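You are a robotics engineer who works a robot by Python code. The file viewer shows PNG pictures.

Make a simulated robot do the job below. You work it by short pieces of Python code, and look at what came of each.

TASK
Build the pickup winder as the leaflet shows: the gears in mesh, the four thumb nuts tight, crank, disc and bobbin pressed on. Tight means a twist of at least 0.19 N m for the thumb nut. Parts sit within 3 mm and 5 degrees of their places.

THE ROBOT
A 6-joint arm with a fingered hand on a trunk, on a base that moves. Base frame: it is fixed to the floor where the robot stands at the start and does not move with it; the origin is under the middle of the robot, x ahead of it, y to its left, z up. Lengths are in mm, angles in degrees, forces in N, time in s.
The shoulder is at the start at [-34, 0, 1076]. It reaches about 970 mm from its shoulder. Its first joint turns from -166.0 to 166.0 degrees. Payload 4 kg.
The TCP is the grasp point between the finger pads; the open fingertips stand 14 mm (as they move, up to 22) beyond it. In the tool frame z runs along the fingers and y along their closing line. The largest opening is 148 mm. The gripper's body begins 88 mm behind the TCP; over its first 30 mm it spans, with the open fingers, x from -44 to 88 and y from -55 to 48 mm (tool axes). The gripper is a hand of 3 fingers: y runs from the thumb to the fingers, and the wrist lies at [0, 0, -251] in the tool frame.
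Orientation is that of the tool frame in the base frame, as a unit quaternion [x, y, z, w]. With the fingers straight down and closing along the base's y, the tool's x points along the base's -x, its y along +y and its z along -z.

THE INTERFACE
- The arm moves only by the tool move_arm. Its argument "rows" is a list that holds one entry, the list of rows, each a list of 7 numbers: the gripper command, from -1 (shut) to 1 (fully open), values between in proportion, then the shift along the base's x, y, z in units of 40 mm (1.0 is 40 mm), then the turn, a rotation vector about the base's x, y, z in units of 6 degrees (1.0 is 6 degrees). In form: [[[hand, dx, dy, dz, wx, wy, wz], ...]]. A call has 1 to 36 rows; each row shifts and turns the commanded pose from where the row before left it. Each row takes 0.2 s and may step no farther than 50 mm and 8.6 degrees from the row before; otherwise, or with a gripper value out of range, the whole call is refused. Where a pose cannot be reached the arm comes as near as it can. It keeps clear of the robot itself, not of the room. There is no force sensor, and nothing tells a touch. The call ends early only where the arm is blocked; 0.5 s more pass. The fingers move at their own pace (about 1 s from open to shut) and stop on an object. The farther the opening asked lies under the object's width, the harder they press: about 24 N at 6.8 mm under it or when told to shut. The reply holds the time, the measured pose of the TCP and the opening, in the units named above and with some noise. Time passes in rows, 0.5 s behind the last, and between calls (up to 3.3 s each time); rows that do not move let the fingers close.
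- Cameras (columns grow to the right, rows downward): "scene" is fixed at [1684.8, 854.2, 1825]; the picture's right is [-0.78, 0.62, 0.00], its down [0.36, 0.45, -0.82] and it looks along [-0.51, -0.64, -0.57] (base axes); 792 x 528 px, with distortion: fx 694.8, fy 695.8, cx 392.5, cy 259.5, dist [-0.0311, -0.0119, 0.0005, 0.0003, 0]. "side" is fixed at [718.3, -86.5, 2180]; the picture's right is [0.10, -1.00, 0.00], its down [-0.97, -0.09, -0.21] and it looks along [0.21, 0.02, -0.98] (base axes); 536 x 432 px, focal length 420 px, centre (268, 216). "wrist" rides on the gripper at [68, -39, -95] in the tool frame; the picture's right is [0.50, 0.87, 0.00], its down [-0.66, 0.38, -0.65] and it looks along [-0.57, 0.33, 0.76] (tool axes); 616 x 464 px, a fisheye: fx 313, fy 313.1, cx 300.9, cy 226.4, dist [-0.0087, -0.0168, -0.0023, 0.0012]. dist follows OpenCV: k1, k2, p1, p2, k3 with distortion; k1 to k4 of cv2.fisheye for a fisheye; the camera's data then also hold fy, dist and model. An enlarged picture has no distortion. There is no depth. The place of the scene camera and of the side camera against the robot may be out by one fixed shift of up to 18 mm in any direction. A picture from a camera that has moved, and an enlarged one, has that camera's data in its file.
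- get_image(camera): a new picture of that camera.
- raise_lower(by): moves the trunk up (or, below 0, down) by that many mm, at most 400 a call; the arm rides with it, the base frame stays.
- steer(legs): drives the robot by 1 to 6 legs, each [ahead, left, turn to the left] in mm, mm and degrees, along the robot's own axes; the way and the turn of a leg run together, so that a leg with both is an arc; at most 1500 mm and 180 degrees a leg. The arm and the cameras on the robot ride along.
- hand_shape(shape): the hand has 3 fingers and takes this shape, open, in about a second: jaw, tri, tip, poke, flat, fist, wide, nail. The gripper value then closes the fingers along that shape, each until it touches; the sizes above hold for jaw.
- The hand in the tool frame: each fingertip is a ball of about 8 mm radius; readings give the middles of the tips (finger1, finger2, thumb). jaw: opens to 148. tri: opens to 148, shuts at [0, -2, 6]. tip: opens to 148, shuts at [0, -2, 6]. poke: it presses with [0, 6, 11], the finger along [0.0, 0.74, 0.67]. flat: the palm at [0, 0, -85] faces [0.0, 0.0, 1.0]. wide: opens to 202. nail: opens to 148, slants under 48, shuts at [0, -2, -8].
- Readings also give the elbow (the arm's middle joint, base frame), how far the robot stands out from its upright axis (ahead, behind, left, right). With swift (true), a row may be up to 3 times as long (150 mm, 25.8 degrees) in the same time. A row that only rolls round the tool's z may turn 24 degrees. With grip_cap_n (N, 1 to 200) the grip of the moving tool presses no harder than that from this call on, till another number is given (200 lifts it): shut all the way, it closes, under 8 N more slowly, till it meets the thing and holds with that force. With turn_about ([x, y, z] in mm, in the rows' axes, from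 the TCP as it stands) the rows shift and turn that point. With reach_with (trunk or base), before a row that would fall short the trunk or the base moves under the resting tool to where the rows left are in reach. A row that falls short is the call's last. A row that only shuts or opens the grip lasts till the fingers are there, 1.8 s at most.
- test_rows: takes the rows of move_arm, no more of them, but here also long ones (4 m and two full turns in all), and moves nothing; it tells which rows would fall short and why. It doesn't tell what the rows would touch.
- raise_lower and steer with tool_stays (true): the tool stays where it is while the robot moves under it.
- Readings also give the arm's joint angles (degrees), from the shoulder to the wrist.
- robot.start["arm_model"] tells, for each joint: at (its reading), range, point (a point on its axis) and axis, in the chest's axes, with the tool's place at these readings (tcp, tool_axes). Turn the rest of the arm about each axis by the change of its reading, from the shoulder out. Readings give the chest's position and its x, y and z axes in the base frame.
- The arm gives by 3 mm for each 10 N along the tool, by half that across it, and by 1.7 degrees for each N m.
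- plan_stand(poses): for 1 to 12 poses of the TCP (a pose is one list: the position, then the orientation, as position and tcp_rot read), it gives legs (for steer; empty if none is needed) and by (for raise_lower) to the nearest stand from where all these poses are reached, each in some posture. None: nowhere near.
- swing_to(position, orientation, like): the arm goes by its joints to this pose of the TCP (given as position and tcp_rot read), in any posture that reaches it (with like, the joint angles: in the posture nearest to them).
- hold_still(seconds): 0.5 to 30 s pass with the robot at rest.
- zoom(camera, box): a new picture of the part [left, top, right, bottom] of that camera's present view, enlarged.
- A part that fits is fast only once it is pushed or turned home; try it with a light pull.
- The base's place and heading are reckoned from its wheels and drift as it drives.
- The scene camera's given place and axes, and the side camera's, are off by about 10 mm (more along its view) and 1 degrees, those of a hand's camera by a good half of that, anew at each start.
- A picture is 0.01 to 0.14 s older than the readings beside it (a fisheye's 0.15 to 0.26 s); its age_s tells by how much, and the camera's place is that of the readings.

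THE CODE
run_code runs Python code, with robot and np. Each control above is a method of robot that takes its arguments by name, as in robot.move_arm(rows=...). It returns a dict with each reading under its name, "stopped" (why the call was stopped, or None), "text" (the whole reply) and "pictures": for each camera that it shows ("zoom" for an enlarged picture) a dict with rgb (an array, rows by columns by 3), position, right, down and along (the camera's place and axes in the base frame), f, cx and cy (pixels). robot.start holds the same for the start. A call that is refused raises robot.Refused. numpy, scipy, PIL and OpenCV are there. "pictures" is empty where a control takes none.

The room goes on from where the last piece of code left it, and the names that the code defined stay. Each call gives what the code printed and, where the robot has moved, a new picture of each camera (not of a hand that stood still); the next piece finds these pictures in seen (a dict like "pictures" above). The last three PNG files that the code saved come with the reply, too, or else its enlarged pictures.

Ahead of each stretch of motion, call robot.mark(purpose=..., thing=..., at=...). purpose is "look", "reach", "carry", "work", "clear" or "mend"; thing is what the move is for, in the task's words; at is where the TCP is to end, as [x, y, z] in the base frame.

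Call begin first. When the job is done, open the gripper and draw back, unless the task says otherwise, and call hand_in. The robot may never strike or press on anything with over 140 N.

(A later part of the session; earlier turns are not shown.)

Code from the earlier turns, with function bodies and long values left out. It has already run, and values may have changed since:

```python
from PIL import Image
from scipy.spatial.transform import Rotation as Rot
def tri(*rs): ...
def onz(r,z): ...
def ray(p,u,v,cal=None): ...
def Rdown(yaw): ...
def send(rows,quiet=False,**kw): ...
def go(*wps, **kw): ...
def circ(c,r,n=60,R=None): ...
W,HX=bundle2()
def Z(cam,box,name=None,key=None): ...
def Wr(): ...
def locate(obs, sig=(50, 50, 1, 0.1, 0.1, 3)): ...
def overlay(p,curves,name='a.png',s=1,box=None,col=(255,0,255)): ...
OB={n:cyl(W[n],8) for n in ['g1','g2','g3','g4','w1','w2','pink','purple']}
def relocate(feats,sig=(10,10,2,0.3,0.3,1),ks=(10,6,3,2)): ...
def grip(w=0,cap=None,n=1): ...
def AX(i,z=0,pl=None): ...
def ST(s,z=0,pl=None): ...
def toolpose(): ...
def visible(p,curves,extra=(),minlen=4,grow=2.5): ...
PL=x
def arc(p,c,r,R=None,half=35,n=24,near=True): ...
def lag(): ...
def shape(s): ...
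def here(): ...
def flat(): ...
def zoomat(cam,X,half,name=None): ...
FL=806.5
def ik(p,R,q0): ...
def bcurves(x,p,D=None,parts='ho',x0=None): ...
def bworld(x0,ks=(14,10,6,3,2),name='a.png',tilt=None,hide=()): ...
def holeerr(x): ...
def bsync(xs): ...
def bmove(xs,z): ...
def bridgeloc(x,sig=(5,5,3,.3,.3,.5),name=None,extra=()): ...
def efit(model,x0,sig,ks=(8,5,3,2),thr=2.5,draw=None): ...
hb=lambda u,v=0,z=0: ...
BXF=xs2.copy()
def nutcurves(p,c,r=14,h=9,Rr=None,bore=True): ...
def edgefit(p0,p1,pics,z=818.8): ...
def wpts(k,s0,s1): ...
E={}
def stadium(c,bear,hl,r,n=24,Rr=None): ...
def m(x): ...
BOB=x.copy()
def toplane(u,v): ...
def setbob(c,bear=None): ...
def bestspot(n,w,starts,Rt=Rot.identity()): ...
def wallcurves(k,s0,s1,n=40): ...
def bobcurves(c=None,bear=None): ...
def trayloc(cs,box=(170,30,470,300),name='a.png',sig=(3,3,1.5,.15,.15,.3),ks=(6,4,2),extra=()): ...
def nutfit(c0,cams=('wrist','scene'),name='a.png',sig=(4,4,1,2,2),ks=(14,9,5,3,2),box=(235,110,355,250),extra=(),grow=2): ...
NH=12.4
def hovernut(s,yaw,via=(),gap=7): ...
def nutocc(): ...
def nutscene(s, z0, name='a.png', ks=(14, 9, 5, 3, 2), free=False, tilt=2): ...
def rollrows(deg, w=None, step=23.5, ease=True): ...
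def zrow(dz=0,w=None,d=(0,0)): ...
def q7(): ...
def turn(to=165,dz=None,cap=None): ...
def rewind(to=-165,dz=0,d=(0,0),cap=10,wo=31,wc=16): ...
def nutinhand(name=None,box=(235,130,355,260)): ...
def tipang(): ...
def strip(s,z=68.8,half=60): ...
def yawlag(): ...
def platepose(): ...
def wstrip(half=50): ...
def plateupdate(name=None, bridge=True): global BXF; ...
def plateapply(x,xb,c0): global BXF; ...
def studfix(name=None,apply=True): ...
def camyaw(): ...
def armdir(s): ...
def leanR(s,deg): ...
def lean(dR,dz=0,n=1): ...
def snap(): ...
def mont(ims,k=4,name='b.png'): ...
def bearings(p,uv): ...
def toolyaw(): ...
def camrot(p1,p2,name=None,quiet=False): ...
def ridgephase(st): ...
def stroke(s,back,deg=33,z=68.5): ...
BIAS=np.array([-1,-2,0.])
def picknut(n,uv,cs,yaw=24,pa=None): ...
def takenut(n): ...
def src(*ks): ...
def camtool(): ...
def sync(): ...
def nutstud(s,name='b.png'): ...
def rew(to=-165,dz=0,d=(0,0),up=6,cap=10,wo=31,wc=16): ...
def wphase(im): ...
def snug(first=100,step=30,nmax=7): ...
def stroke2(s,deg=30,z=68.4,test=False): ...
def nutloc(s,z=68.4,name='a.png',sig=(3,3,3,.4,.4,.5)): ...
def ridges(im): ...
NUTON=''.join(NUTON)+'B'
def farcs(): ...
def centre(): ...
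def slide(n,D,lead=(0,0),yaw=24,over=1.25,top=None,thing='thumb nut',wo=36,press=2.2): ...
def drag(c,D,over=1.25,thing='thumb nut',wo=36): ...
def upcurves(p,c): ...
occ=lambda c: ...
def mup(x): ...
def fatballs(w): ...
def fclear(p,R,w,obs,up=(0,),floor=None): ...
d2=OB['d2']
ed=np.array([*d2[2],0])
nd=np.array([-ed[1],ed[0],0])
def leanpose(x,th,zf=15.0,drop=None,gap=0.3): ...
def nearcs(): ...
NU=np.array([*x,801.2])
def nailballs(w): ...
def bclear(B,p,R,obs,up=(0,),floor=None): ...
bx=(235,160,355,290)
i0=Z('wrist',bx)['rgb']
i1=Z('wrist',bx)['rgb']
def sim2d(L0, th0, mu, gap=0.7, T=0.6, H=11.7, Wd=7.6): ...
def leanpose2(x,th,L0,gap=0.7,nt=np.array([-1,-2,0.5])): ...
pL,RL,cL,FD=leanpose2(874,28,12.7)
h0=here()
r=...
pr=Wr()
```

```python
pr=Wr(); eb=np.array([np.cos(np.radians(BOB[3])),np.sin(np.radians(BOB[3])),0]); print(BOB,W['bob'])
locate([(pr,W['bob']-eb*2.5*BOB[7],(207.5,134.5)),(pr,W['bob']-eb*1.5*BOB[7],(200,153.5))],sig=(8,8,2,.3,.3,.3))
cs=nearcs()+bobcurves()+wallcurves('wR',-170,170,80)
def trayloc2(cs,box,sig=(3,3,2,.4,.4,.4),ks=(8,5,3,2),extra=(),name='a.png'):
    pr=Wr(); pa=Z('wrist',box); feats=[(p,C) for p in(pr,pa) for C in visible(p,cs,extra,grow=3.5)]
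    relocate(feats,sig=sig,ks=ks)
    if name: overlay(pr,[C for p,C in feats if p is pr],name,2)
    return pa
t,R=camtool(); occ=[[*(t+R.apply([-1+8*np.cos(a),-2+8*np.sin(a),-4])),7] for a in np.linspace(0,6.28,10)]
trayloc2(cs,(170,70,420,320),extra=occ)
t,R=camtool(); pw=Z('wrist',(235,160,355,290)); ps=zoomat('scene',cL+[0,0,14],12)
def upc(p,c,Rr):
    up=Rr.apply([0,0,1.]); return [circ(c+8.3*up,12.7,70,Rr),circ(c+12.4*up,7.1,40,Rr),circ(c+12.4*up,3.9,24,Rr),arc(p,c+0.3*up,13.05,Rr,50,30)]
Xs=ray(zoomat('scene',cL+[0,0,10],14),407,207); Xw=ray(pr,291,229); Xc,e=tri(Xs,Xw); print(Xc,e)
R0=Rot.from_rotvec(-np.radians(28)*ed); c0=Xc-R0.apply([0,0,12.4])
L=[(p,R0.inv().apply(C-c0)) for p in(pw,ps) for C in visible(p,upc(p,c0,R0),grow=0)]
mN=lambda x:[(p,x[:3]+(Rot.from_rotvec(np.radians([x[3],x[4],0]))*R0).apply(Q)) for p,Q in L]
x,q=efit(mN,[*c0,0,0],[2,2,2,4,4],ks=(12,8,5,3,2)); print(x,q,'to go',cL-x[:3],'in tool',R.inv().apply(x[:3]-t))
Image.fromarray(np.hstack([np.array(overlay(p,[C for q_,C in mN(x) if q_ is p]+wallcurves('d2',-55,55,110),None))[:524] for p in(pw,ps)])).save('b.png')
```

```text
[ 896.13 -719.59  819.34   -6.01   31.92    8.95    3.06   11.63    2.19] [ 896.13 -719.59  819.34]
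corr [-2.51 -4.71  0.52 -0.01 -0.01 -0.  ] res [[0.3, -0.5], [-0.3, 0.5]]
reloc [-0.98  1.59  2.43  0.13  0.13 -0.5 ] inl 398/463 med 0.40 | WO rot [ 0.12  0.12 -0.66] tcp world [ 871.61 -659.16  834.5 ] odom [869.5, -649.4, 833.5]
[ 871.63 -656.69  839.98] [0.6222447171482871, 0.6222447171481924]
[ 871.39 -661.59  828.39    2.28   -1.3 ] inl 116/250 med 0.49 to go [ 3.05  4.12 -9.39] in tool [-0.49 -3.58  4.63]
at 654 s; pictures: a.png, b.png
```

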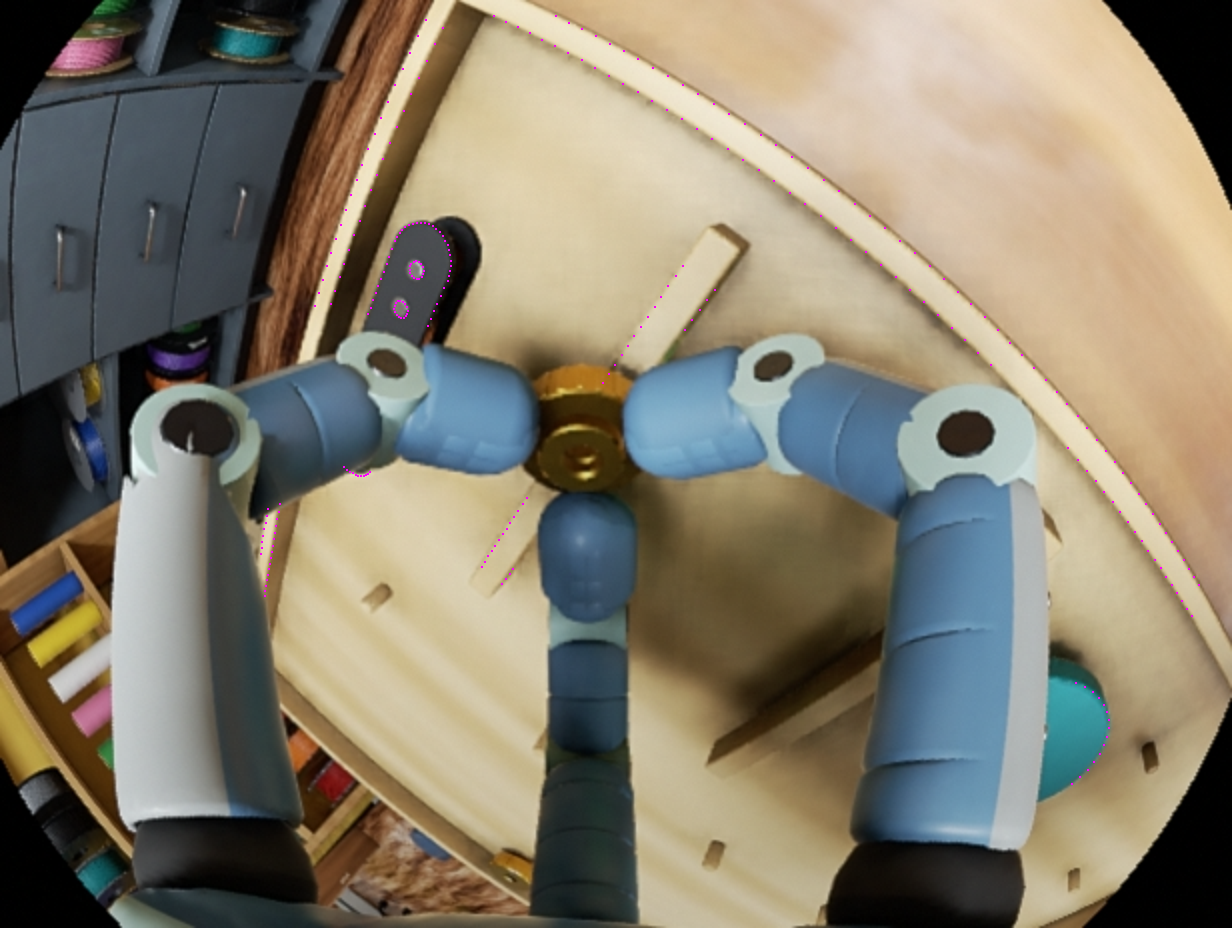

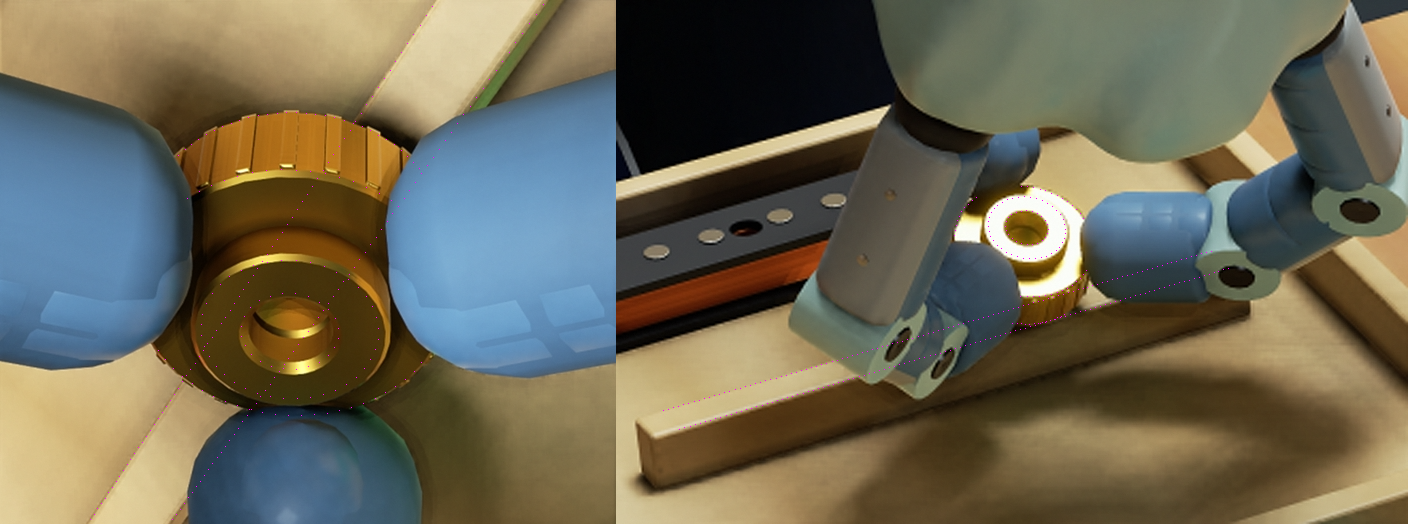

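```python
r=go(dict(d=[2.0,4.6,-4],n=2),dict(d=[0,0,-5.1],n=2),dict(n=3),quiet=True); print(r['width'],r['fingertips'])
t,R=camtool(); occ=[[*(t+R.apply([-1+8*np.cos(a),-2+8*np.sin(a),-2])),7] for a in np.linspace(0,6.28,10)]
trayloc2(cs,(170,70,420,320),extra=occ,name=None)
t,R=camtool(); pw=Z('wrist',(235,160,355,290)); ps=zoomat('scene',cL+[0,0,8],12); c0=x[:3]+[2,4.6,-9.1]
L=[(p,R0.inv().apply(C-c0)) for p in(pw,ps) for C in visible(p,upc(p,c0,R0),grow=0)]
x2,q=efit(mN,[*c0,0,0],[2,2,2,4,4],ks=(12,8,5,3,2)); Rn=Rot.from_rotvec(np.radians([x2[3],x2[4],0]))*R0; Ed=FD+[0,0,11.74]
print(x2,q,'to go',cL-x2[:3],'in tool',R.inv().apply(x2[:3]-t),'edge in nut frame',Rn.inv().apply(Ed-x2[:3]))
Image.fromarray(np.hstack([np.array(overlay(p,[C for q_,C in mN(x2) if q_ is p]+wallcurves('d2',-55,55,110),None))[:524] for p in(pw,ps)])).save('b.png')
```

```text
20.3 [[13.8, 7.8, -8.7], [-14.8, 8.6, -8.5], [-0.6, -18.8, -8.0]]
reloc [ 1.18 -0.24 -0.77  0.04 -0.12 -0.  ] inl 351/416 med 0.42 | WO rot [ 0.16 -0.   -0.66] tcp world [ 872.94 -652.98  823.24] odom [869.6, -643.0, 823.0]
[ 872.47 -656.2   818.86    3.43    0.62] inl 87/229 med 0.71 to go [ 1.98 -1.27  0.14] in tool [-0.36 -3.63  4.45] edge in nut frame [ 2.02 -1.   -0.99]
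at 656 s; pictures: scene, wrist, side, b.png
```

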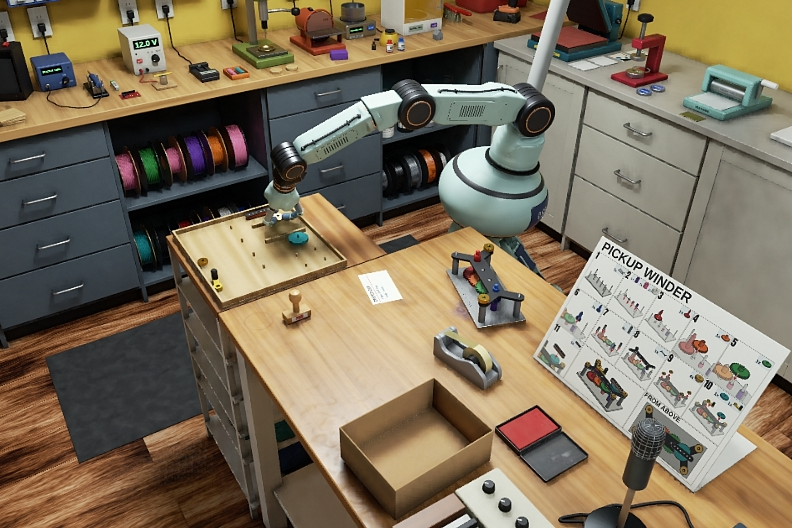

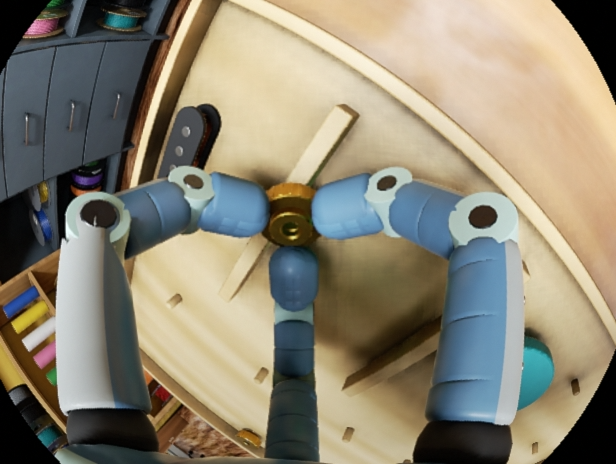

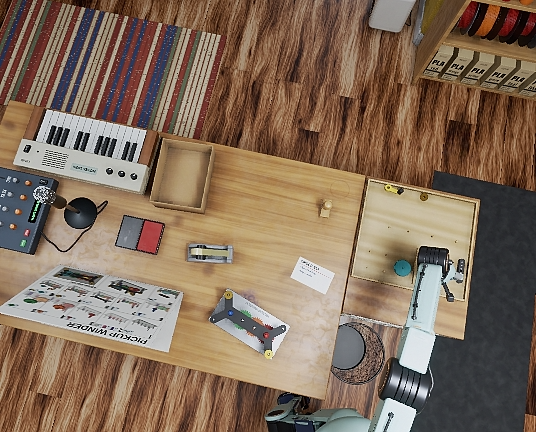

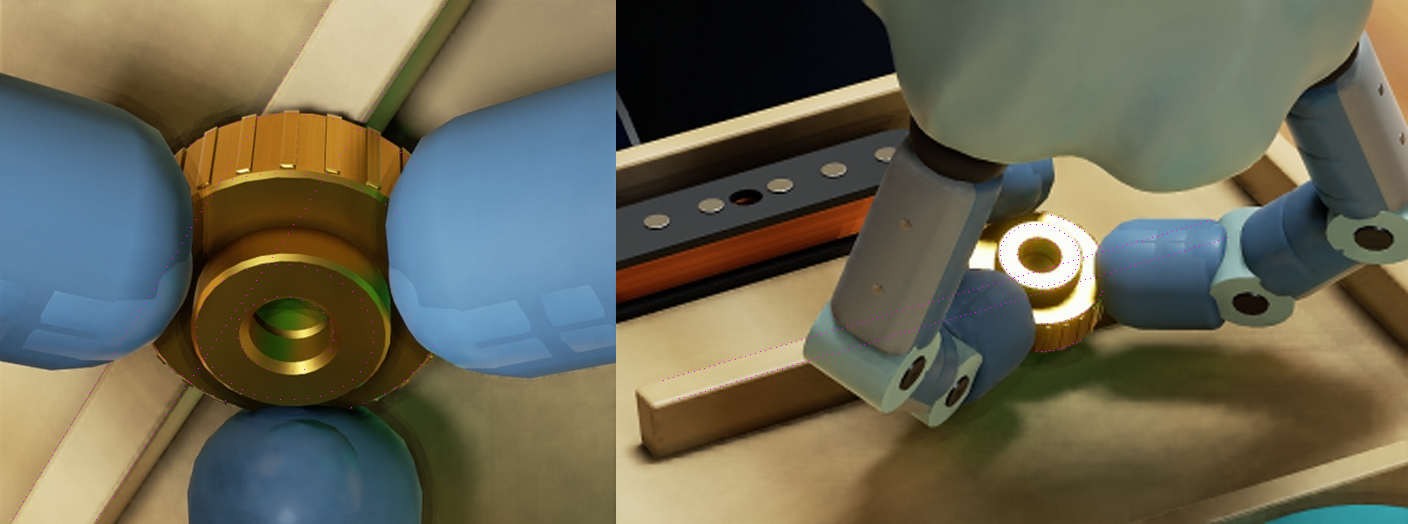

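```python
go(dict(d=[-0.1,-0.7,-0.2],n=1),dict(n=1),quiet=True)
r=send(zrow(0,42)*4); 
Z('wrist',(215,140,395,320),'a.png'); zoomat('scene',cL+[0,15,0],14,'b.png')
```

```text
t 657.8 pos [869.6, -643.0, 823.3] cmd [ 869.95 -644.83  823.14] rot err [ 0.89  0.23 -0.48] yaw -6.92 w 40.5 stopped None
  tips [[24.6, 13.4, -8.1], [-25.6, 14.3, -7.6], [0.5, -29.5, -8.1]] q [127.0, 78.5, 0.0, 41.2, -21.5, 64.1, -88.8] base [198.2, -310.7, 112.4]
at 658 s; pictures: scene, wrist, side, a.png, b.png
```

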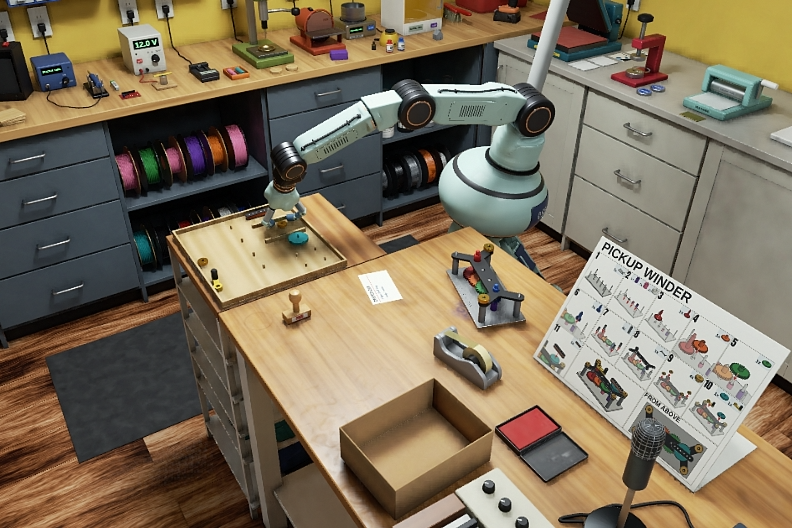

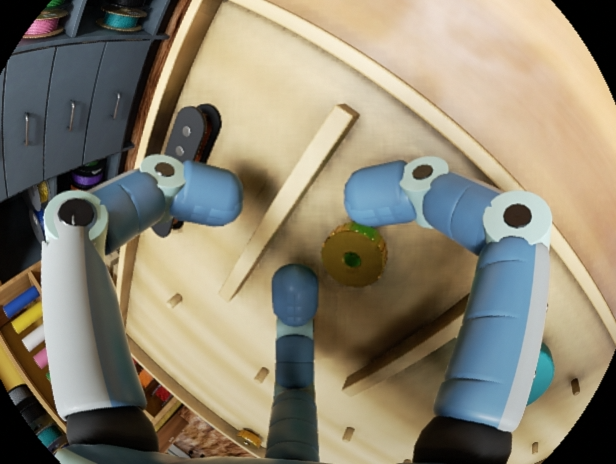

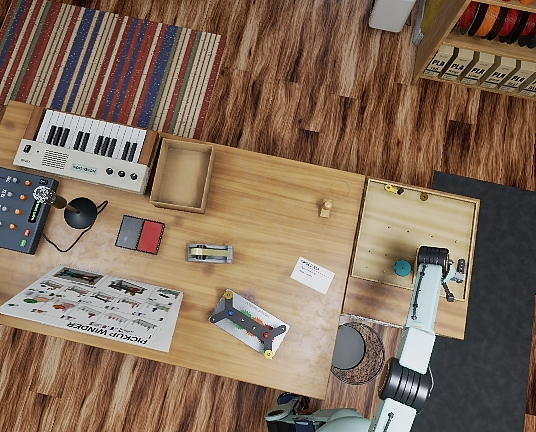

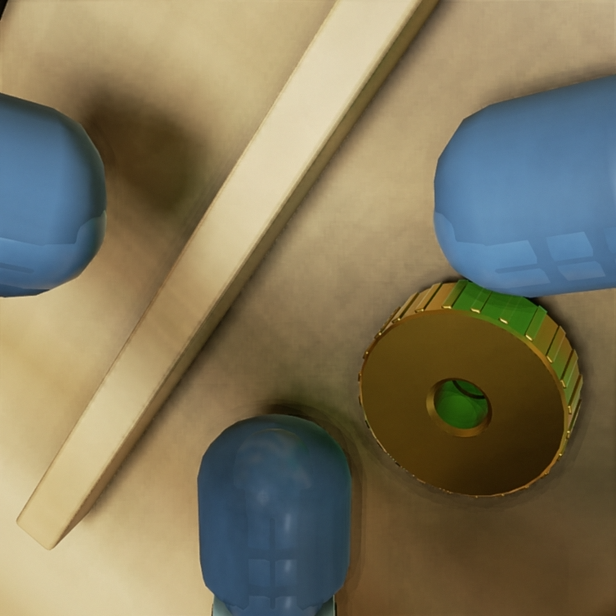

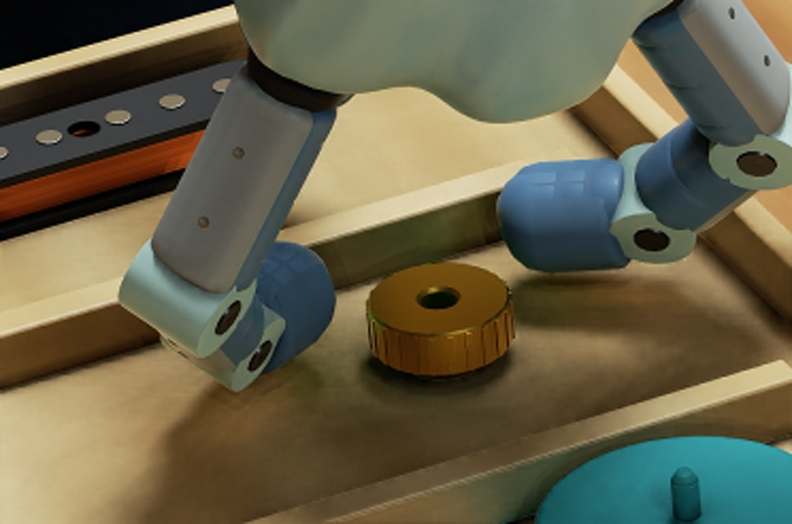

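```python
trayloc2(cs,(170,70,420,320),name=None); flat()
ps=zoomat('scene',cL+[0,15,0],14); X=onz(ray(ps,437,297),819.0); xn=nutfit(X,sig=(2,2,.7,.3,.3),box=(290,200,410,310),name='c.png'); W['n2']=np.array([*xn[:2],819.0]); print((W['n2']-FD)@nd)
for yaw in(-36.5,-20,-6.5,10,23.5,40,53.5,70,83.5):
    print(yaw,fclear(W['n2']+[0,0,2.2],Rdown(yaw),34,OB,up=(0,4,8)),ik(W['n2']+[0,0,2.2],Rdown(yaw),[130,80,0,35,7,70,-115-yaw])[0].round(0))
```

```text
reloc [ 0.03 -0.04 -0.09  0.01  0.08  0.01] inl 407/481 med 0.43 | WO rot [ 0.16  0.08 -0.65] tcp world [ 872.96 -653.02  823.45] odom [869.6, -643.0, 823.3]
nut [ 876.56 -625.85  819.12    0.12    0.15] inl 120/223 med 0.54 tool [-0.01 26.36 -8.65]
31.708479072988382
-36.5 {'d2': -4.6, 'd1': 6.5, 'disc': 25.1, 'wN': 26.7} [134.  83.   0.  29.   7.  74. -78.]
-20 {'d2': -7.1, 'd1': 11.3, 'wN': 18.1, 'disc': 35.3} [134.  83.   0.  29.   7.  74. -95.]
-6.5 {'d2': -7.8, 'wN': 13.7, 'd1': 17.8, 'bob': 36.1} [ 134.   83.    0.   29.    7.   74. -108.]
10 {'d2': -6.8, 'd1': 10.3, 'wN': 11.6, 'disc': 35.4} [ 134.   83.    0.   29.    7.   74. -125.]
23.5 {'d2': -4.5, 'd1': 6.5, 'wN': 12.1, 'disc': 26.7} [ 134.   83.    0.   29.    7.   74. -138.]
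40 {'d2': 0.6, 'd1': 4.6, 'wN': 11.8, 'disc': 21.1} [ 134.   83.    0.   29.    7.   74. -155.]
53.5 {'d2': 3.4, 'd1': 3.6, 'wN': 13.7, 'disc': 21.0} [ 134.   83.    0.   29.    7.   74. -168.]
70 {'d2': -3.1, 'd1': 5.0, 'wN': 19.5, 'disc': 21.1} [ 134.   83.    0.   29.    7.   74. -185.]
83.5 {'d2': -6.7, 'd1': 6.5, 'disc': 25.1, 'wN': 26.7} [ 134.   83.    0.   29.    7.   74. -198.]
at 658 s; pictures: c.png
```

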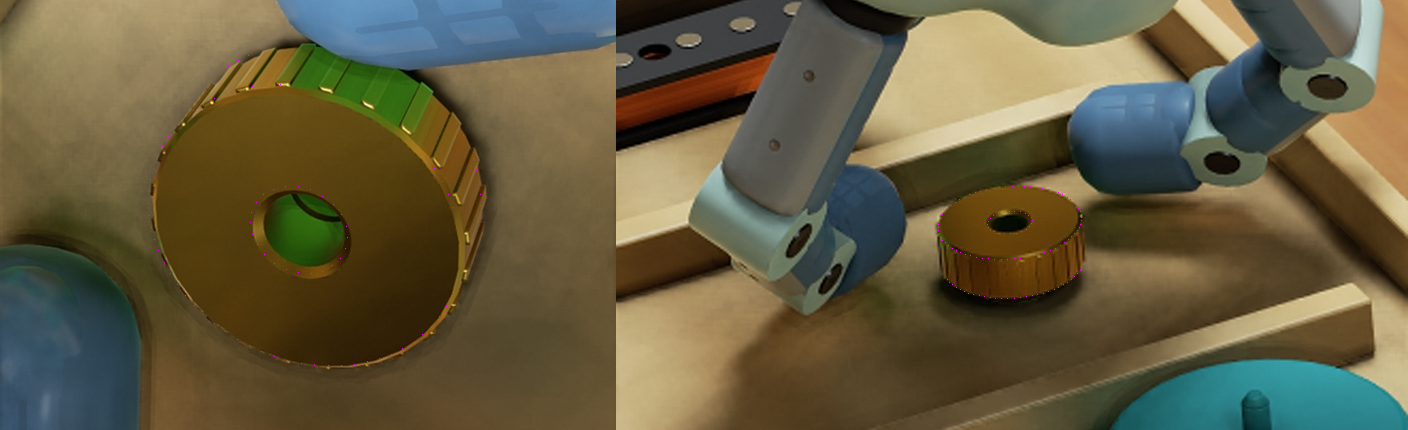

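```python
robot.mark(purpose='reach',thing='thumb nut',at=[float(v) for v in W['n2']+[0,0,2.2]])
R=Rdown(52); tg=W['n2']+[0,0,2.2]-R.apply(BIAS)
r=go(dict(d=[0,2,22],n=2),dict(p=tg+[0,0,42],R=R,w=60),quiet=True); print(r['joint angles'])
shape('jaw')
r=go(dict(d=[0,0,-6],w=34,n=4),dict(d=[0,0,-13],n=2),dict(n=3),quiet=True); print(r['width'],r['fingertips'],r['joint angles'])
pr=Wr(); overlay(pr,cs+[circ(W['n2'],13,40)],'a.png',2)
```

```text
[134.3, 82.2, 0.0, 24.0, 6.4, 81.7, -165.9]
t 661.3 pos [872.0, -614.2, 863.6] cmd [ 870.69 -615.38  863.05] rot err [-0.15  1.08 -0.19] yaw 52.47 w 142.2 stopped None
  tips [[69.5, 40.8, 6.8], [-70.3, 40.0, 7.8], [1.0, -80.6, 7.3]] q [134.3, 82.2, 0.0, 24.0, 6.4, 81.7, -165.8] base [198.2, -310.7, 112.4]
37.9 [[20.8, 11.6, 4.8], [-20.1, 11.7, 5.3], [-0.3, -29.2, 5.8]] [134.1, 83.1, 0.0, 25.2, 6.4, 79.5, -165.9]
at 664 s; pictures: scene, wrist, side, a.png
```

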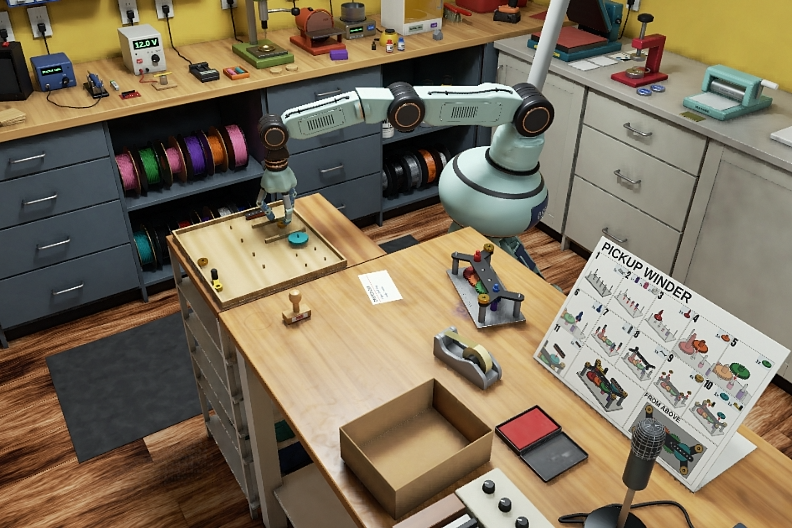

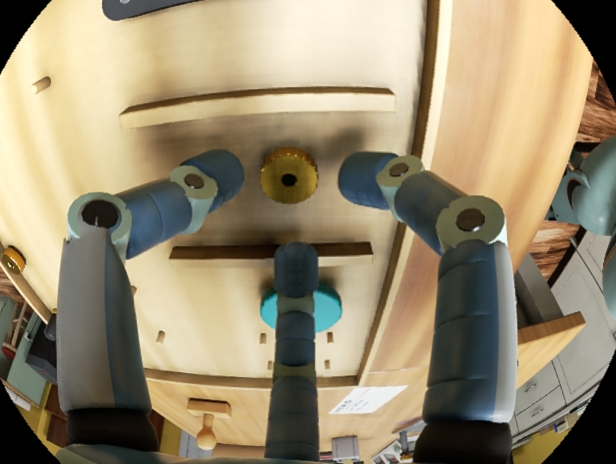

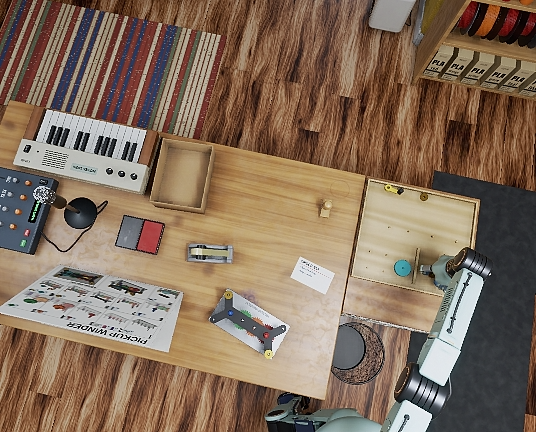

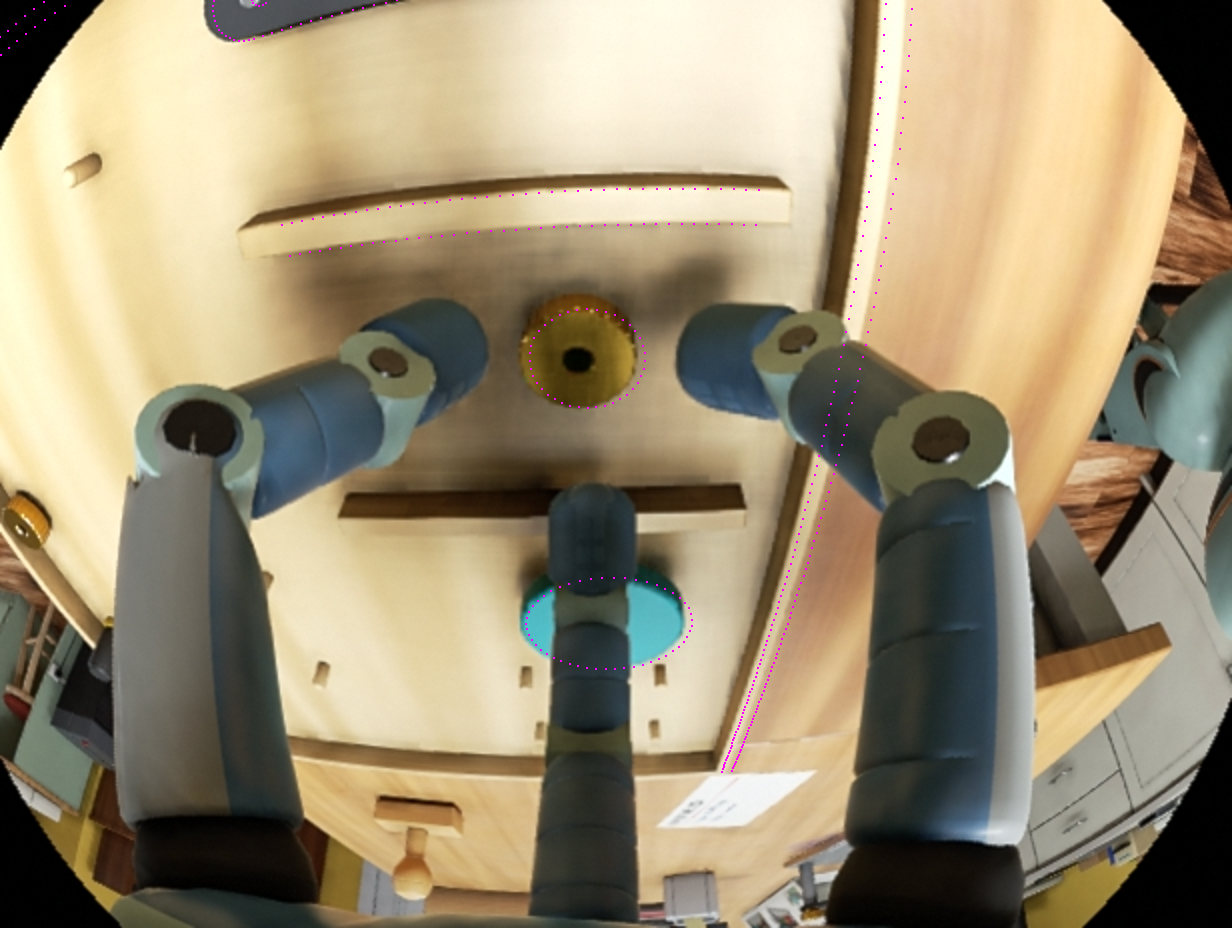

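```python
def upr(p,c): return [circ(c,13,70),circ(c,4.05,24),arc(p,c-[0,0,8.3],13.05,None,50,30)]
pr=Wr(); trayloc2(cs+upr(pr,W['n2']),(190,80,400,290),name=None); flat()
d=W['n2']+[0,0,1.9]-centre(); print(d)
r=go(dict(d=[d[0],d[1],-6],n=1),dict(d=[0,0,d[2]+6+1.5],n=3),dict(d=[0,0,-1.5],n=1),dict(n=3),quiet=True); print(r['width'],r['fingertips'],lag())
pr=Wr(); trayloc2(cs+upr(pr,W['n2']),(190,100,400,310),name=None); flat(); print(centre()-W['n2']); mont([snap()],1); zoomat('scene',W['n2'],14,'a.png')
```

```text
reloc [-1.61  1.01 -1.4  -0.25  0.63  0.38] inl 430/606 med 0.35 | WO rot [-0.25  0.63 -0.27] tcp world [ 873.39 -622.53  843.65] odom [871.3, -613.5, 844.9]
[  2.01  -4.16 -21.79]
34.7 [[21.4, 12.9, 5.7], [-21.1, 11.3, 6.6], [0.0, -25.0, 6.5]] [ 1.18  2.33 -0.46]
reloc [-1.59  0.28  1.29 -0.11  0.17 -0.07] inl 430/620 med 0.42 | WO rot [-0.11  0.16 -0.33] tcp world [ 874.38 -625.96  821.83] odom [873.9, -617.2, 821.8]
[-0.37 -0.8   1.67]
at 666 s; pictures: scene, wrist, side, b.png, a.png
```

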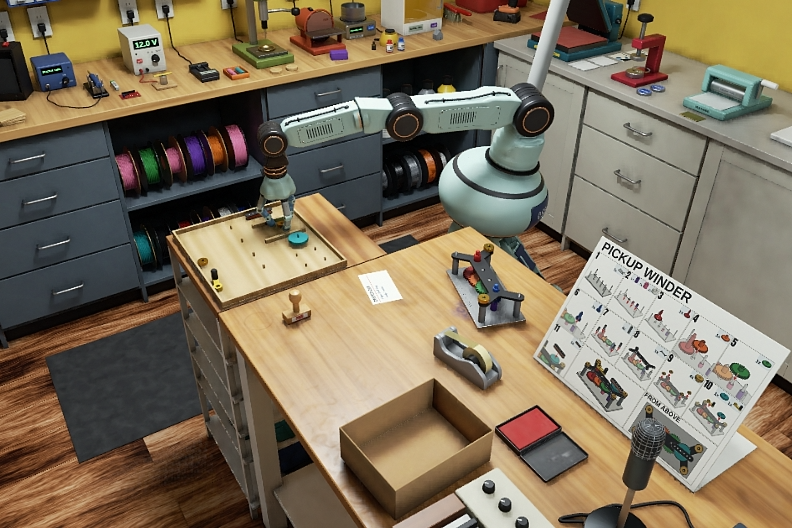

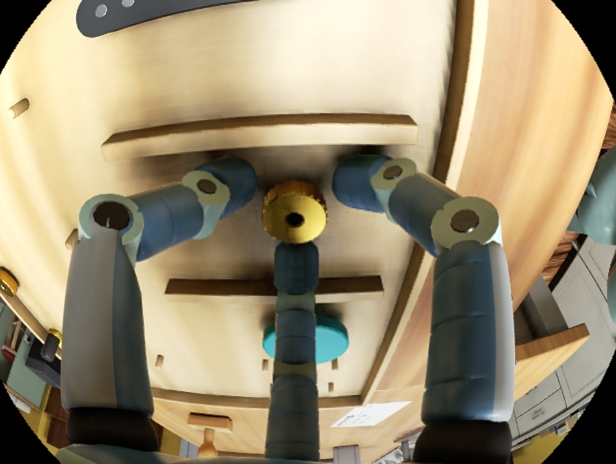

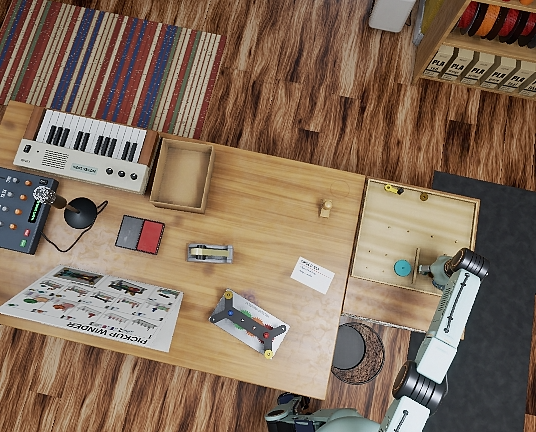

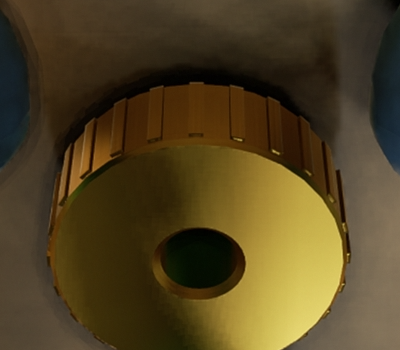

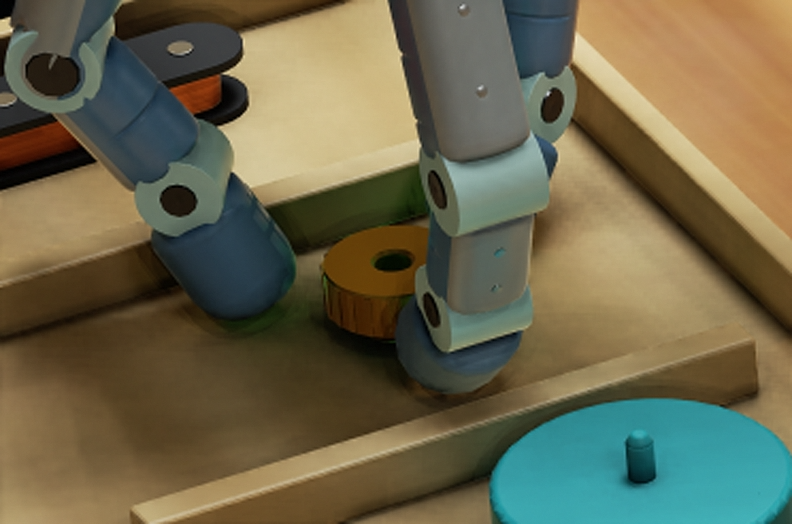

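```python
r=grip(16,10); i0=snap()
tD=ST('D',85); robot.mark(purpose='carry',thing='thumb nut',at=[float(v) for v in tD])
r=go(dict(d=[0,0,5],n=1),dict(d=[0,0,18],n=2),quiet=True); print(r['width'],tipang()); i1=snap()
if r['width']>21:
    h0=here(); NT=np.array([-1,-2.2,2.5]); R=Rdown(108); tg=ST('D',PL[10]+12+NH)-R.apply(NT)
    r=go(dict(p=[h0[0]-25,h0[1]+60,915],yaw=57),dict(p=[750,-150,935],yaw=90),dict(p=tg+[8,-25,22],R=R),dict(p=tg+[0,0,3],v=14),dict(n=3),quiet=True); print(r['width'],tipang(),r['joint angles'])
mont([i0,i1,snap()],3)
pr=Wr(); overlay(pr,bcurves(BXF,pr,parts='o')+[circ(ST(s,PL[10]),2,12) for s in 'AD'],'a.png',2)
```

```text
t 667.3 pos [873.9, -617.2, 821.6] cmd [ 872.72 -619.53  822.26] rot err [-0.05  1.13 -0.19] yaw 52.47 w 23.0 stopped None
  tips [[15.3, 8.9, 5.1], [-17.6, 9.2, 5.1], [0.3, -17.5, 4.8]] q [134.2, 87.8, 0.0, 19.1, 6.4, 80.9, -165.8] base [198.2, -310.7, 112.4]
22.7 (array([ 0.2, -0.4,  1. ]), np.float64(0.3), np.float64(18.0))
23.2 (array([ 3.7, -0.4, -1.8]), np.float64(0.5), np.float64(17.7)) [71.6, 43.2, 0.0, 75.3, 10.5, 60.0, -162.9]
at 673 s; pictures: scene, wrist, side, b.png, a.png
```

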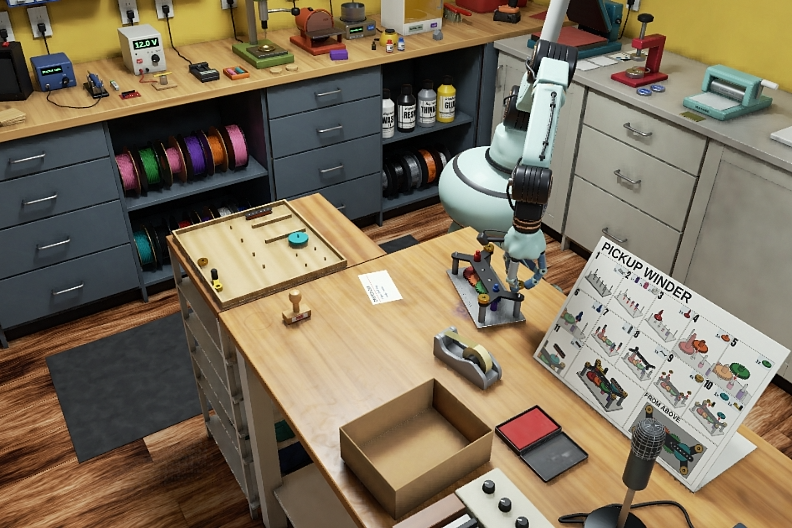

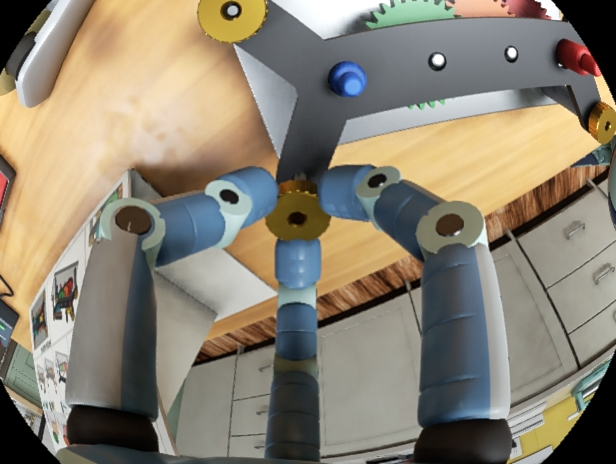

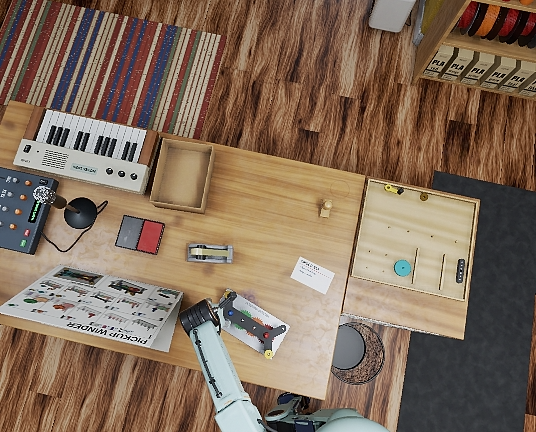

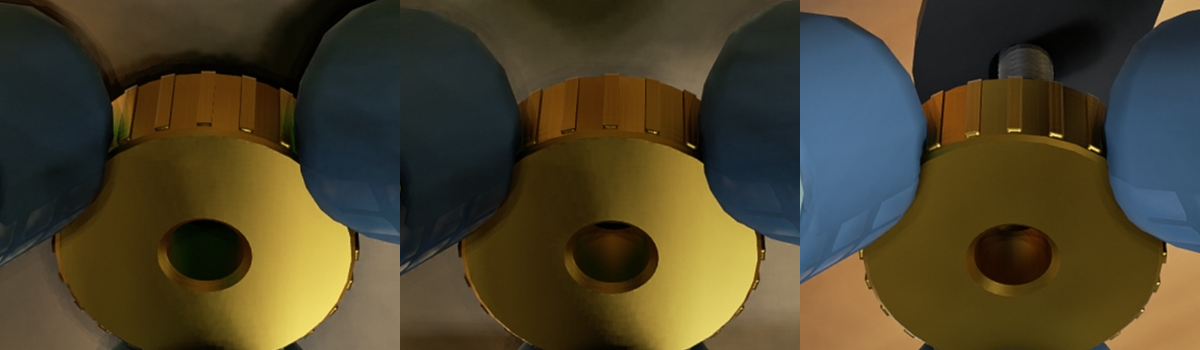

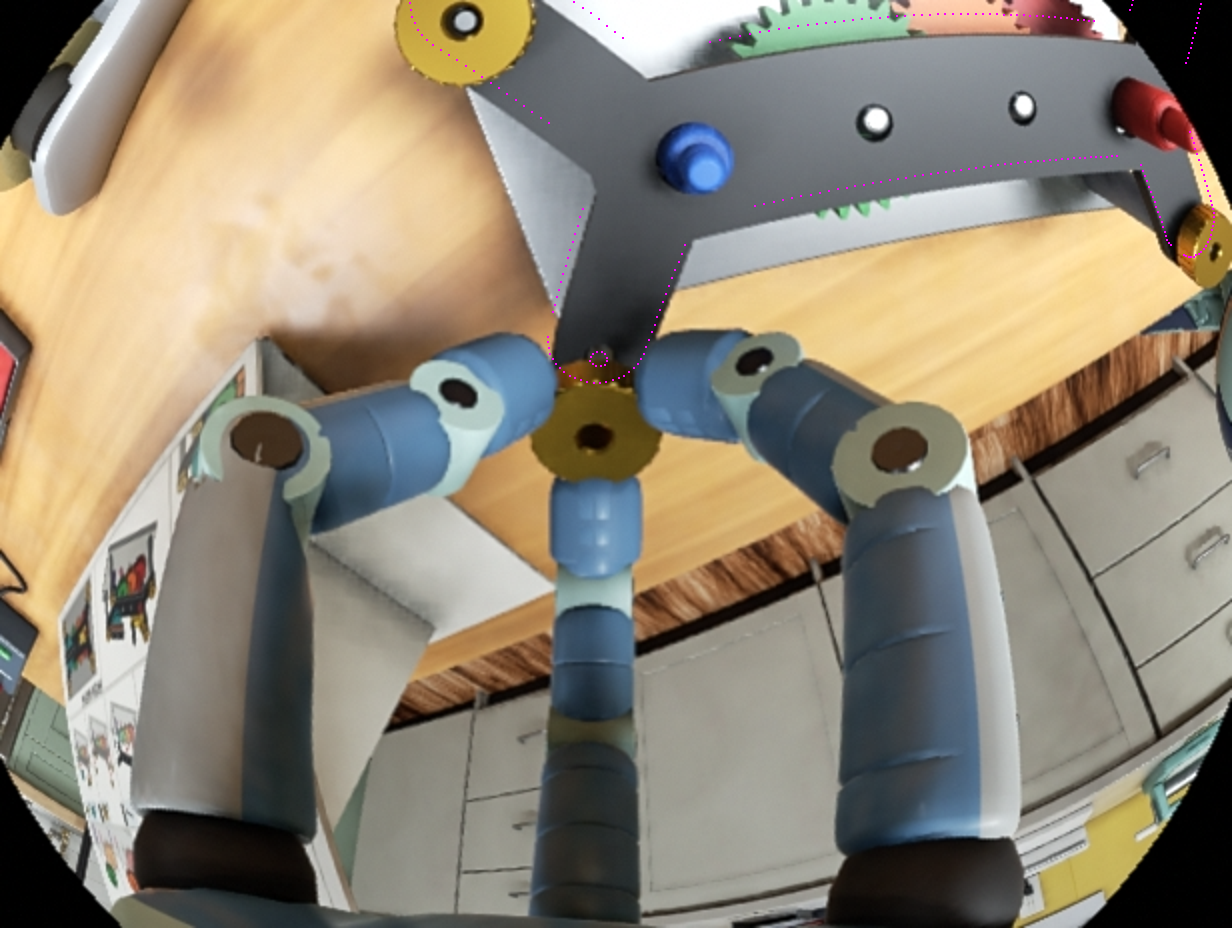

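```python
pr=Wr(); locate([(pr,ST('C',68.3),(231.5,9.5)),(pr,AX(2,PL[9]),(511.5,53.5)),(pr,AX(3,PL[9]),(437.5,60.5)),(pr,ST('B',68.3),(608,126))],sig=(10,10,2,.15,.15,1)); flat()
NT=np.array([-1,-1,2.0])
def nutocc(): 
    t,R=camtool(); c=t+R.apply(NT+[0,0,4]); return [[*(c+[8*np.cos(a),8*np.sin(a),0]),7.5] for a in np.linspace(0,6.28,10)]+[[*ST(k,63),14.5] for k in NUTON]
bridgeloc(BXF,sig=(3,3,2,.3,.3,.4),extra=nutocc(),name='a.png')
_tp=toolpose; toolpose=camtool
try: x,e=nutstud('D')
finally: toolpose=_tp
print(centre()-ST('D',0))
```

```text
corr [ 4.6  -3.11  0.92 -0.01 -0.02 -0.02] res [[-0.3, 0.4], [0.2, -0.4], [0.7, -0.5], [-0.9, 0.5]]
reloc [ 0.1  -0.05  0.31  0.    0.03 -0.11] inl 296/327 med 0.22 | WO rot [ 0.    0.03 -0.46] tcp world [667.35  52.93 908.57] odom [658.2, 63.6, 907.3]
nut [666.9   54.1  905.22   0.21  -0.68  -0.13  -0.04] inl 113/203 med 0.59 tool [-1.01 -0.5   1.57] bottom-stud [ 3.81 -1.39 80.98] top 93.3767121233584
[ 4.99 -1.   94.91]
at 673 s; pictures: a.png, b.png
```

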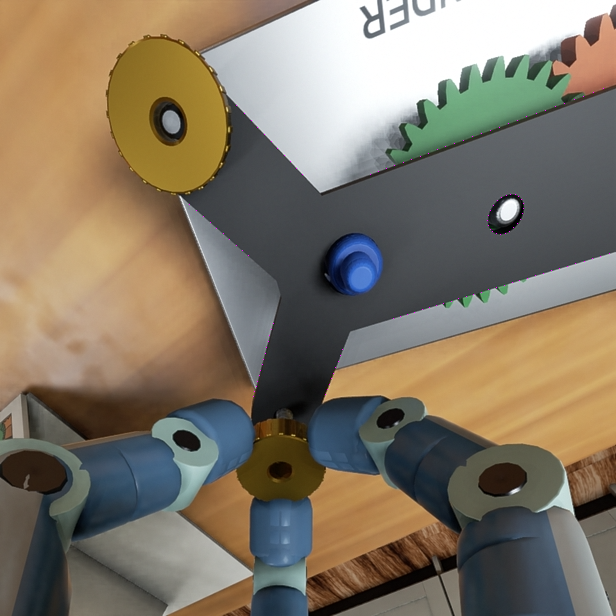

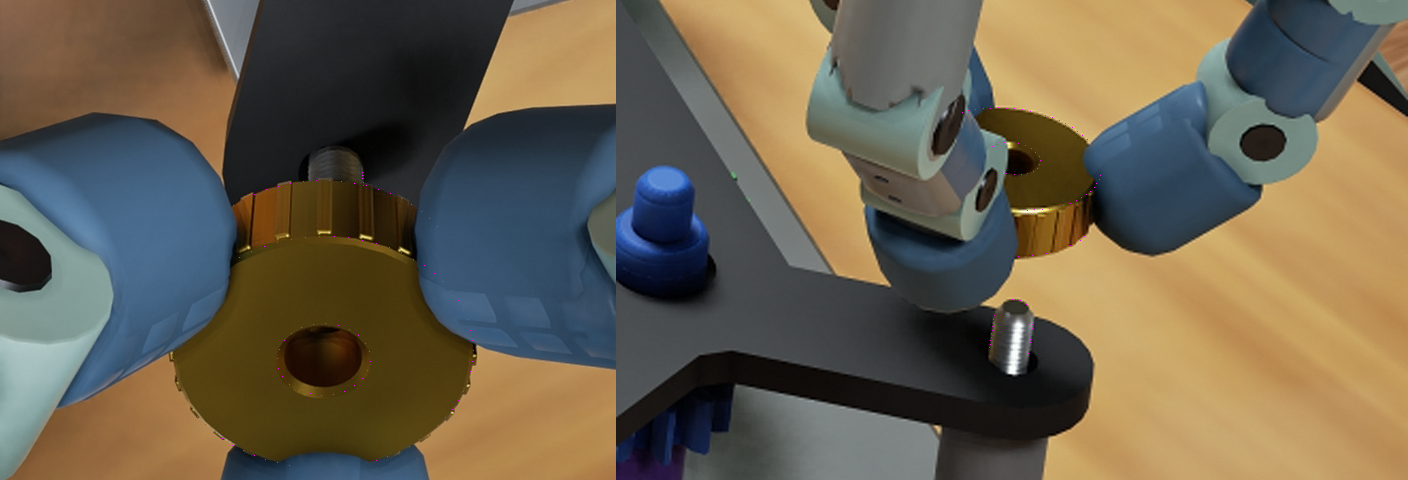

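```python
robot.mark(purpose='carry',thing='thumb nut',at=[float(v) for v in ST('D',74.3)])
r=go(dict(d=[-4.0,1.4,-10],n=2),dict(d=[0,0,-6],n=2),dict(d=[0,0,-4.6],n=2),dict(n=3),quiet=True); print(r['width'],r['fingertips'],lag())
nutscene('D',72.8,'a.png'); mont([snap()],1); e=nutloc('D',72.7,None)
```

```text
22.3 [[14.3, 8.2, 4.8], [-14.8, 9.9, 4.5], [-0.1, -14.8, 3.8]] [1.56 1.88 0.2 ]
nut D top 73.45 [ 0.27 -0.36] [ 2.  -1.2] inl 53/73 med 0.40
in hand [-0.93  0.16  2.72] inl 32/107 med 0.64
corr [ 1.6   2.69  0.23  0.   -0.   -0.  ] res [[-0.0, 0.0]]
reloc [-0.72 -0.49 -0.86 -0.23  0.03 -0.08] inl 203/301 med 0.32 | WO rot [-0.23  0.03 -0.55] tcp world [664.74  56.26 887.14] odom [654.7, 64.7, 886.5]
hand axis - stud [ 0.63  0.93 73.31]
at 675 s; pictures: scene, wrist, side, a.png, b.png
```

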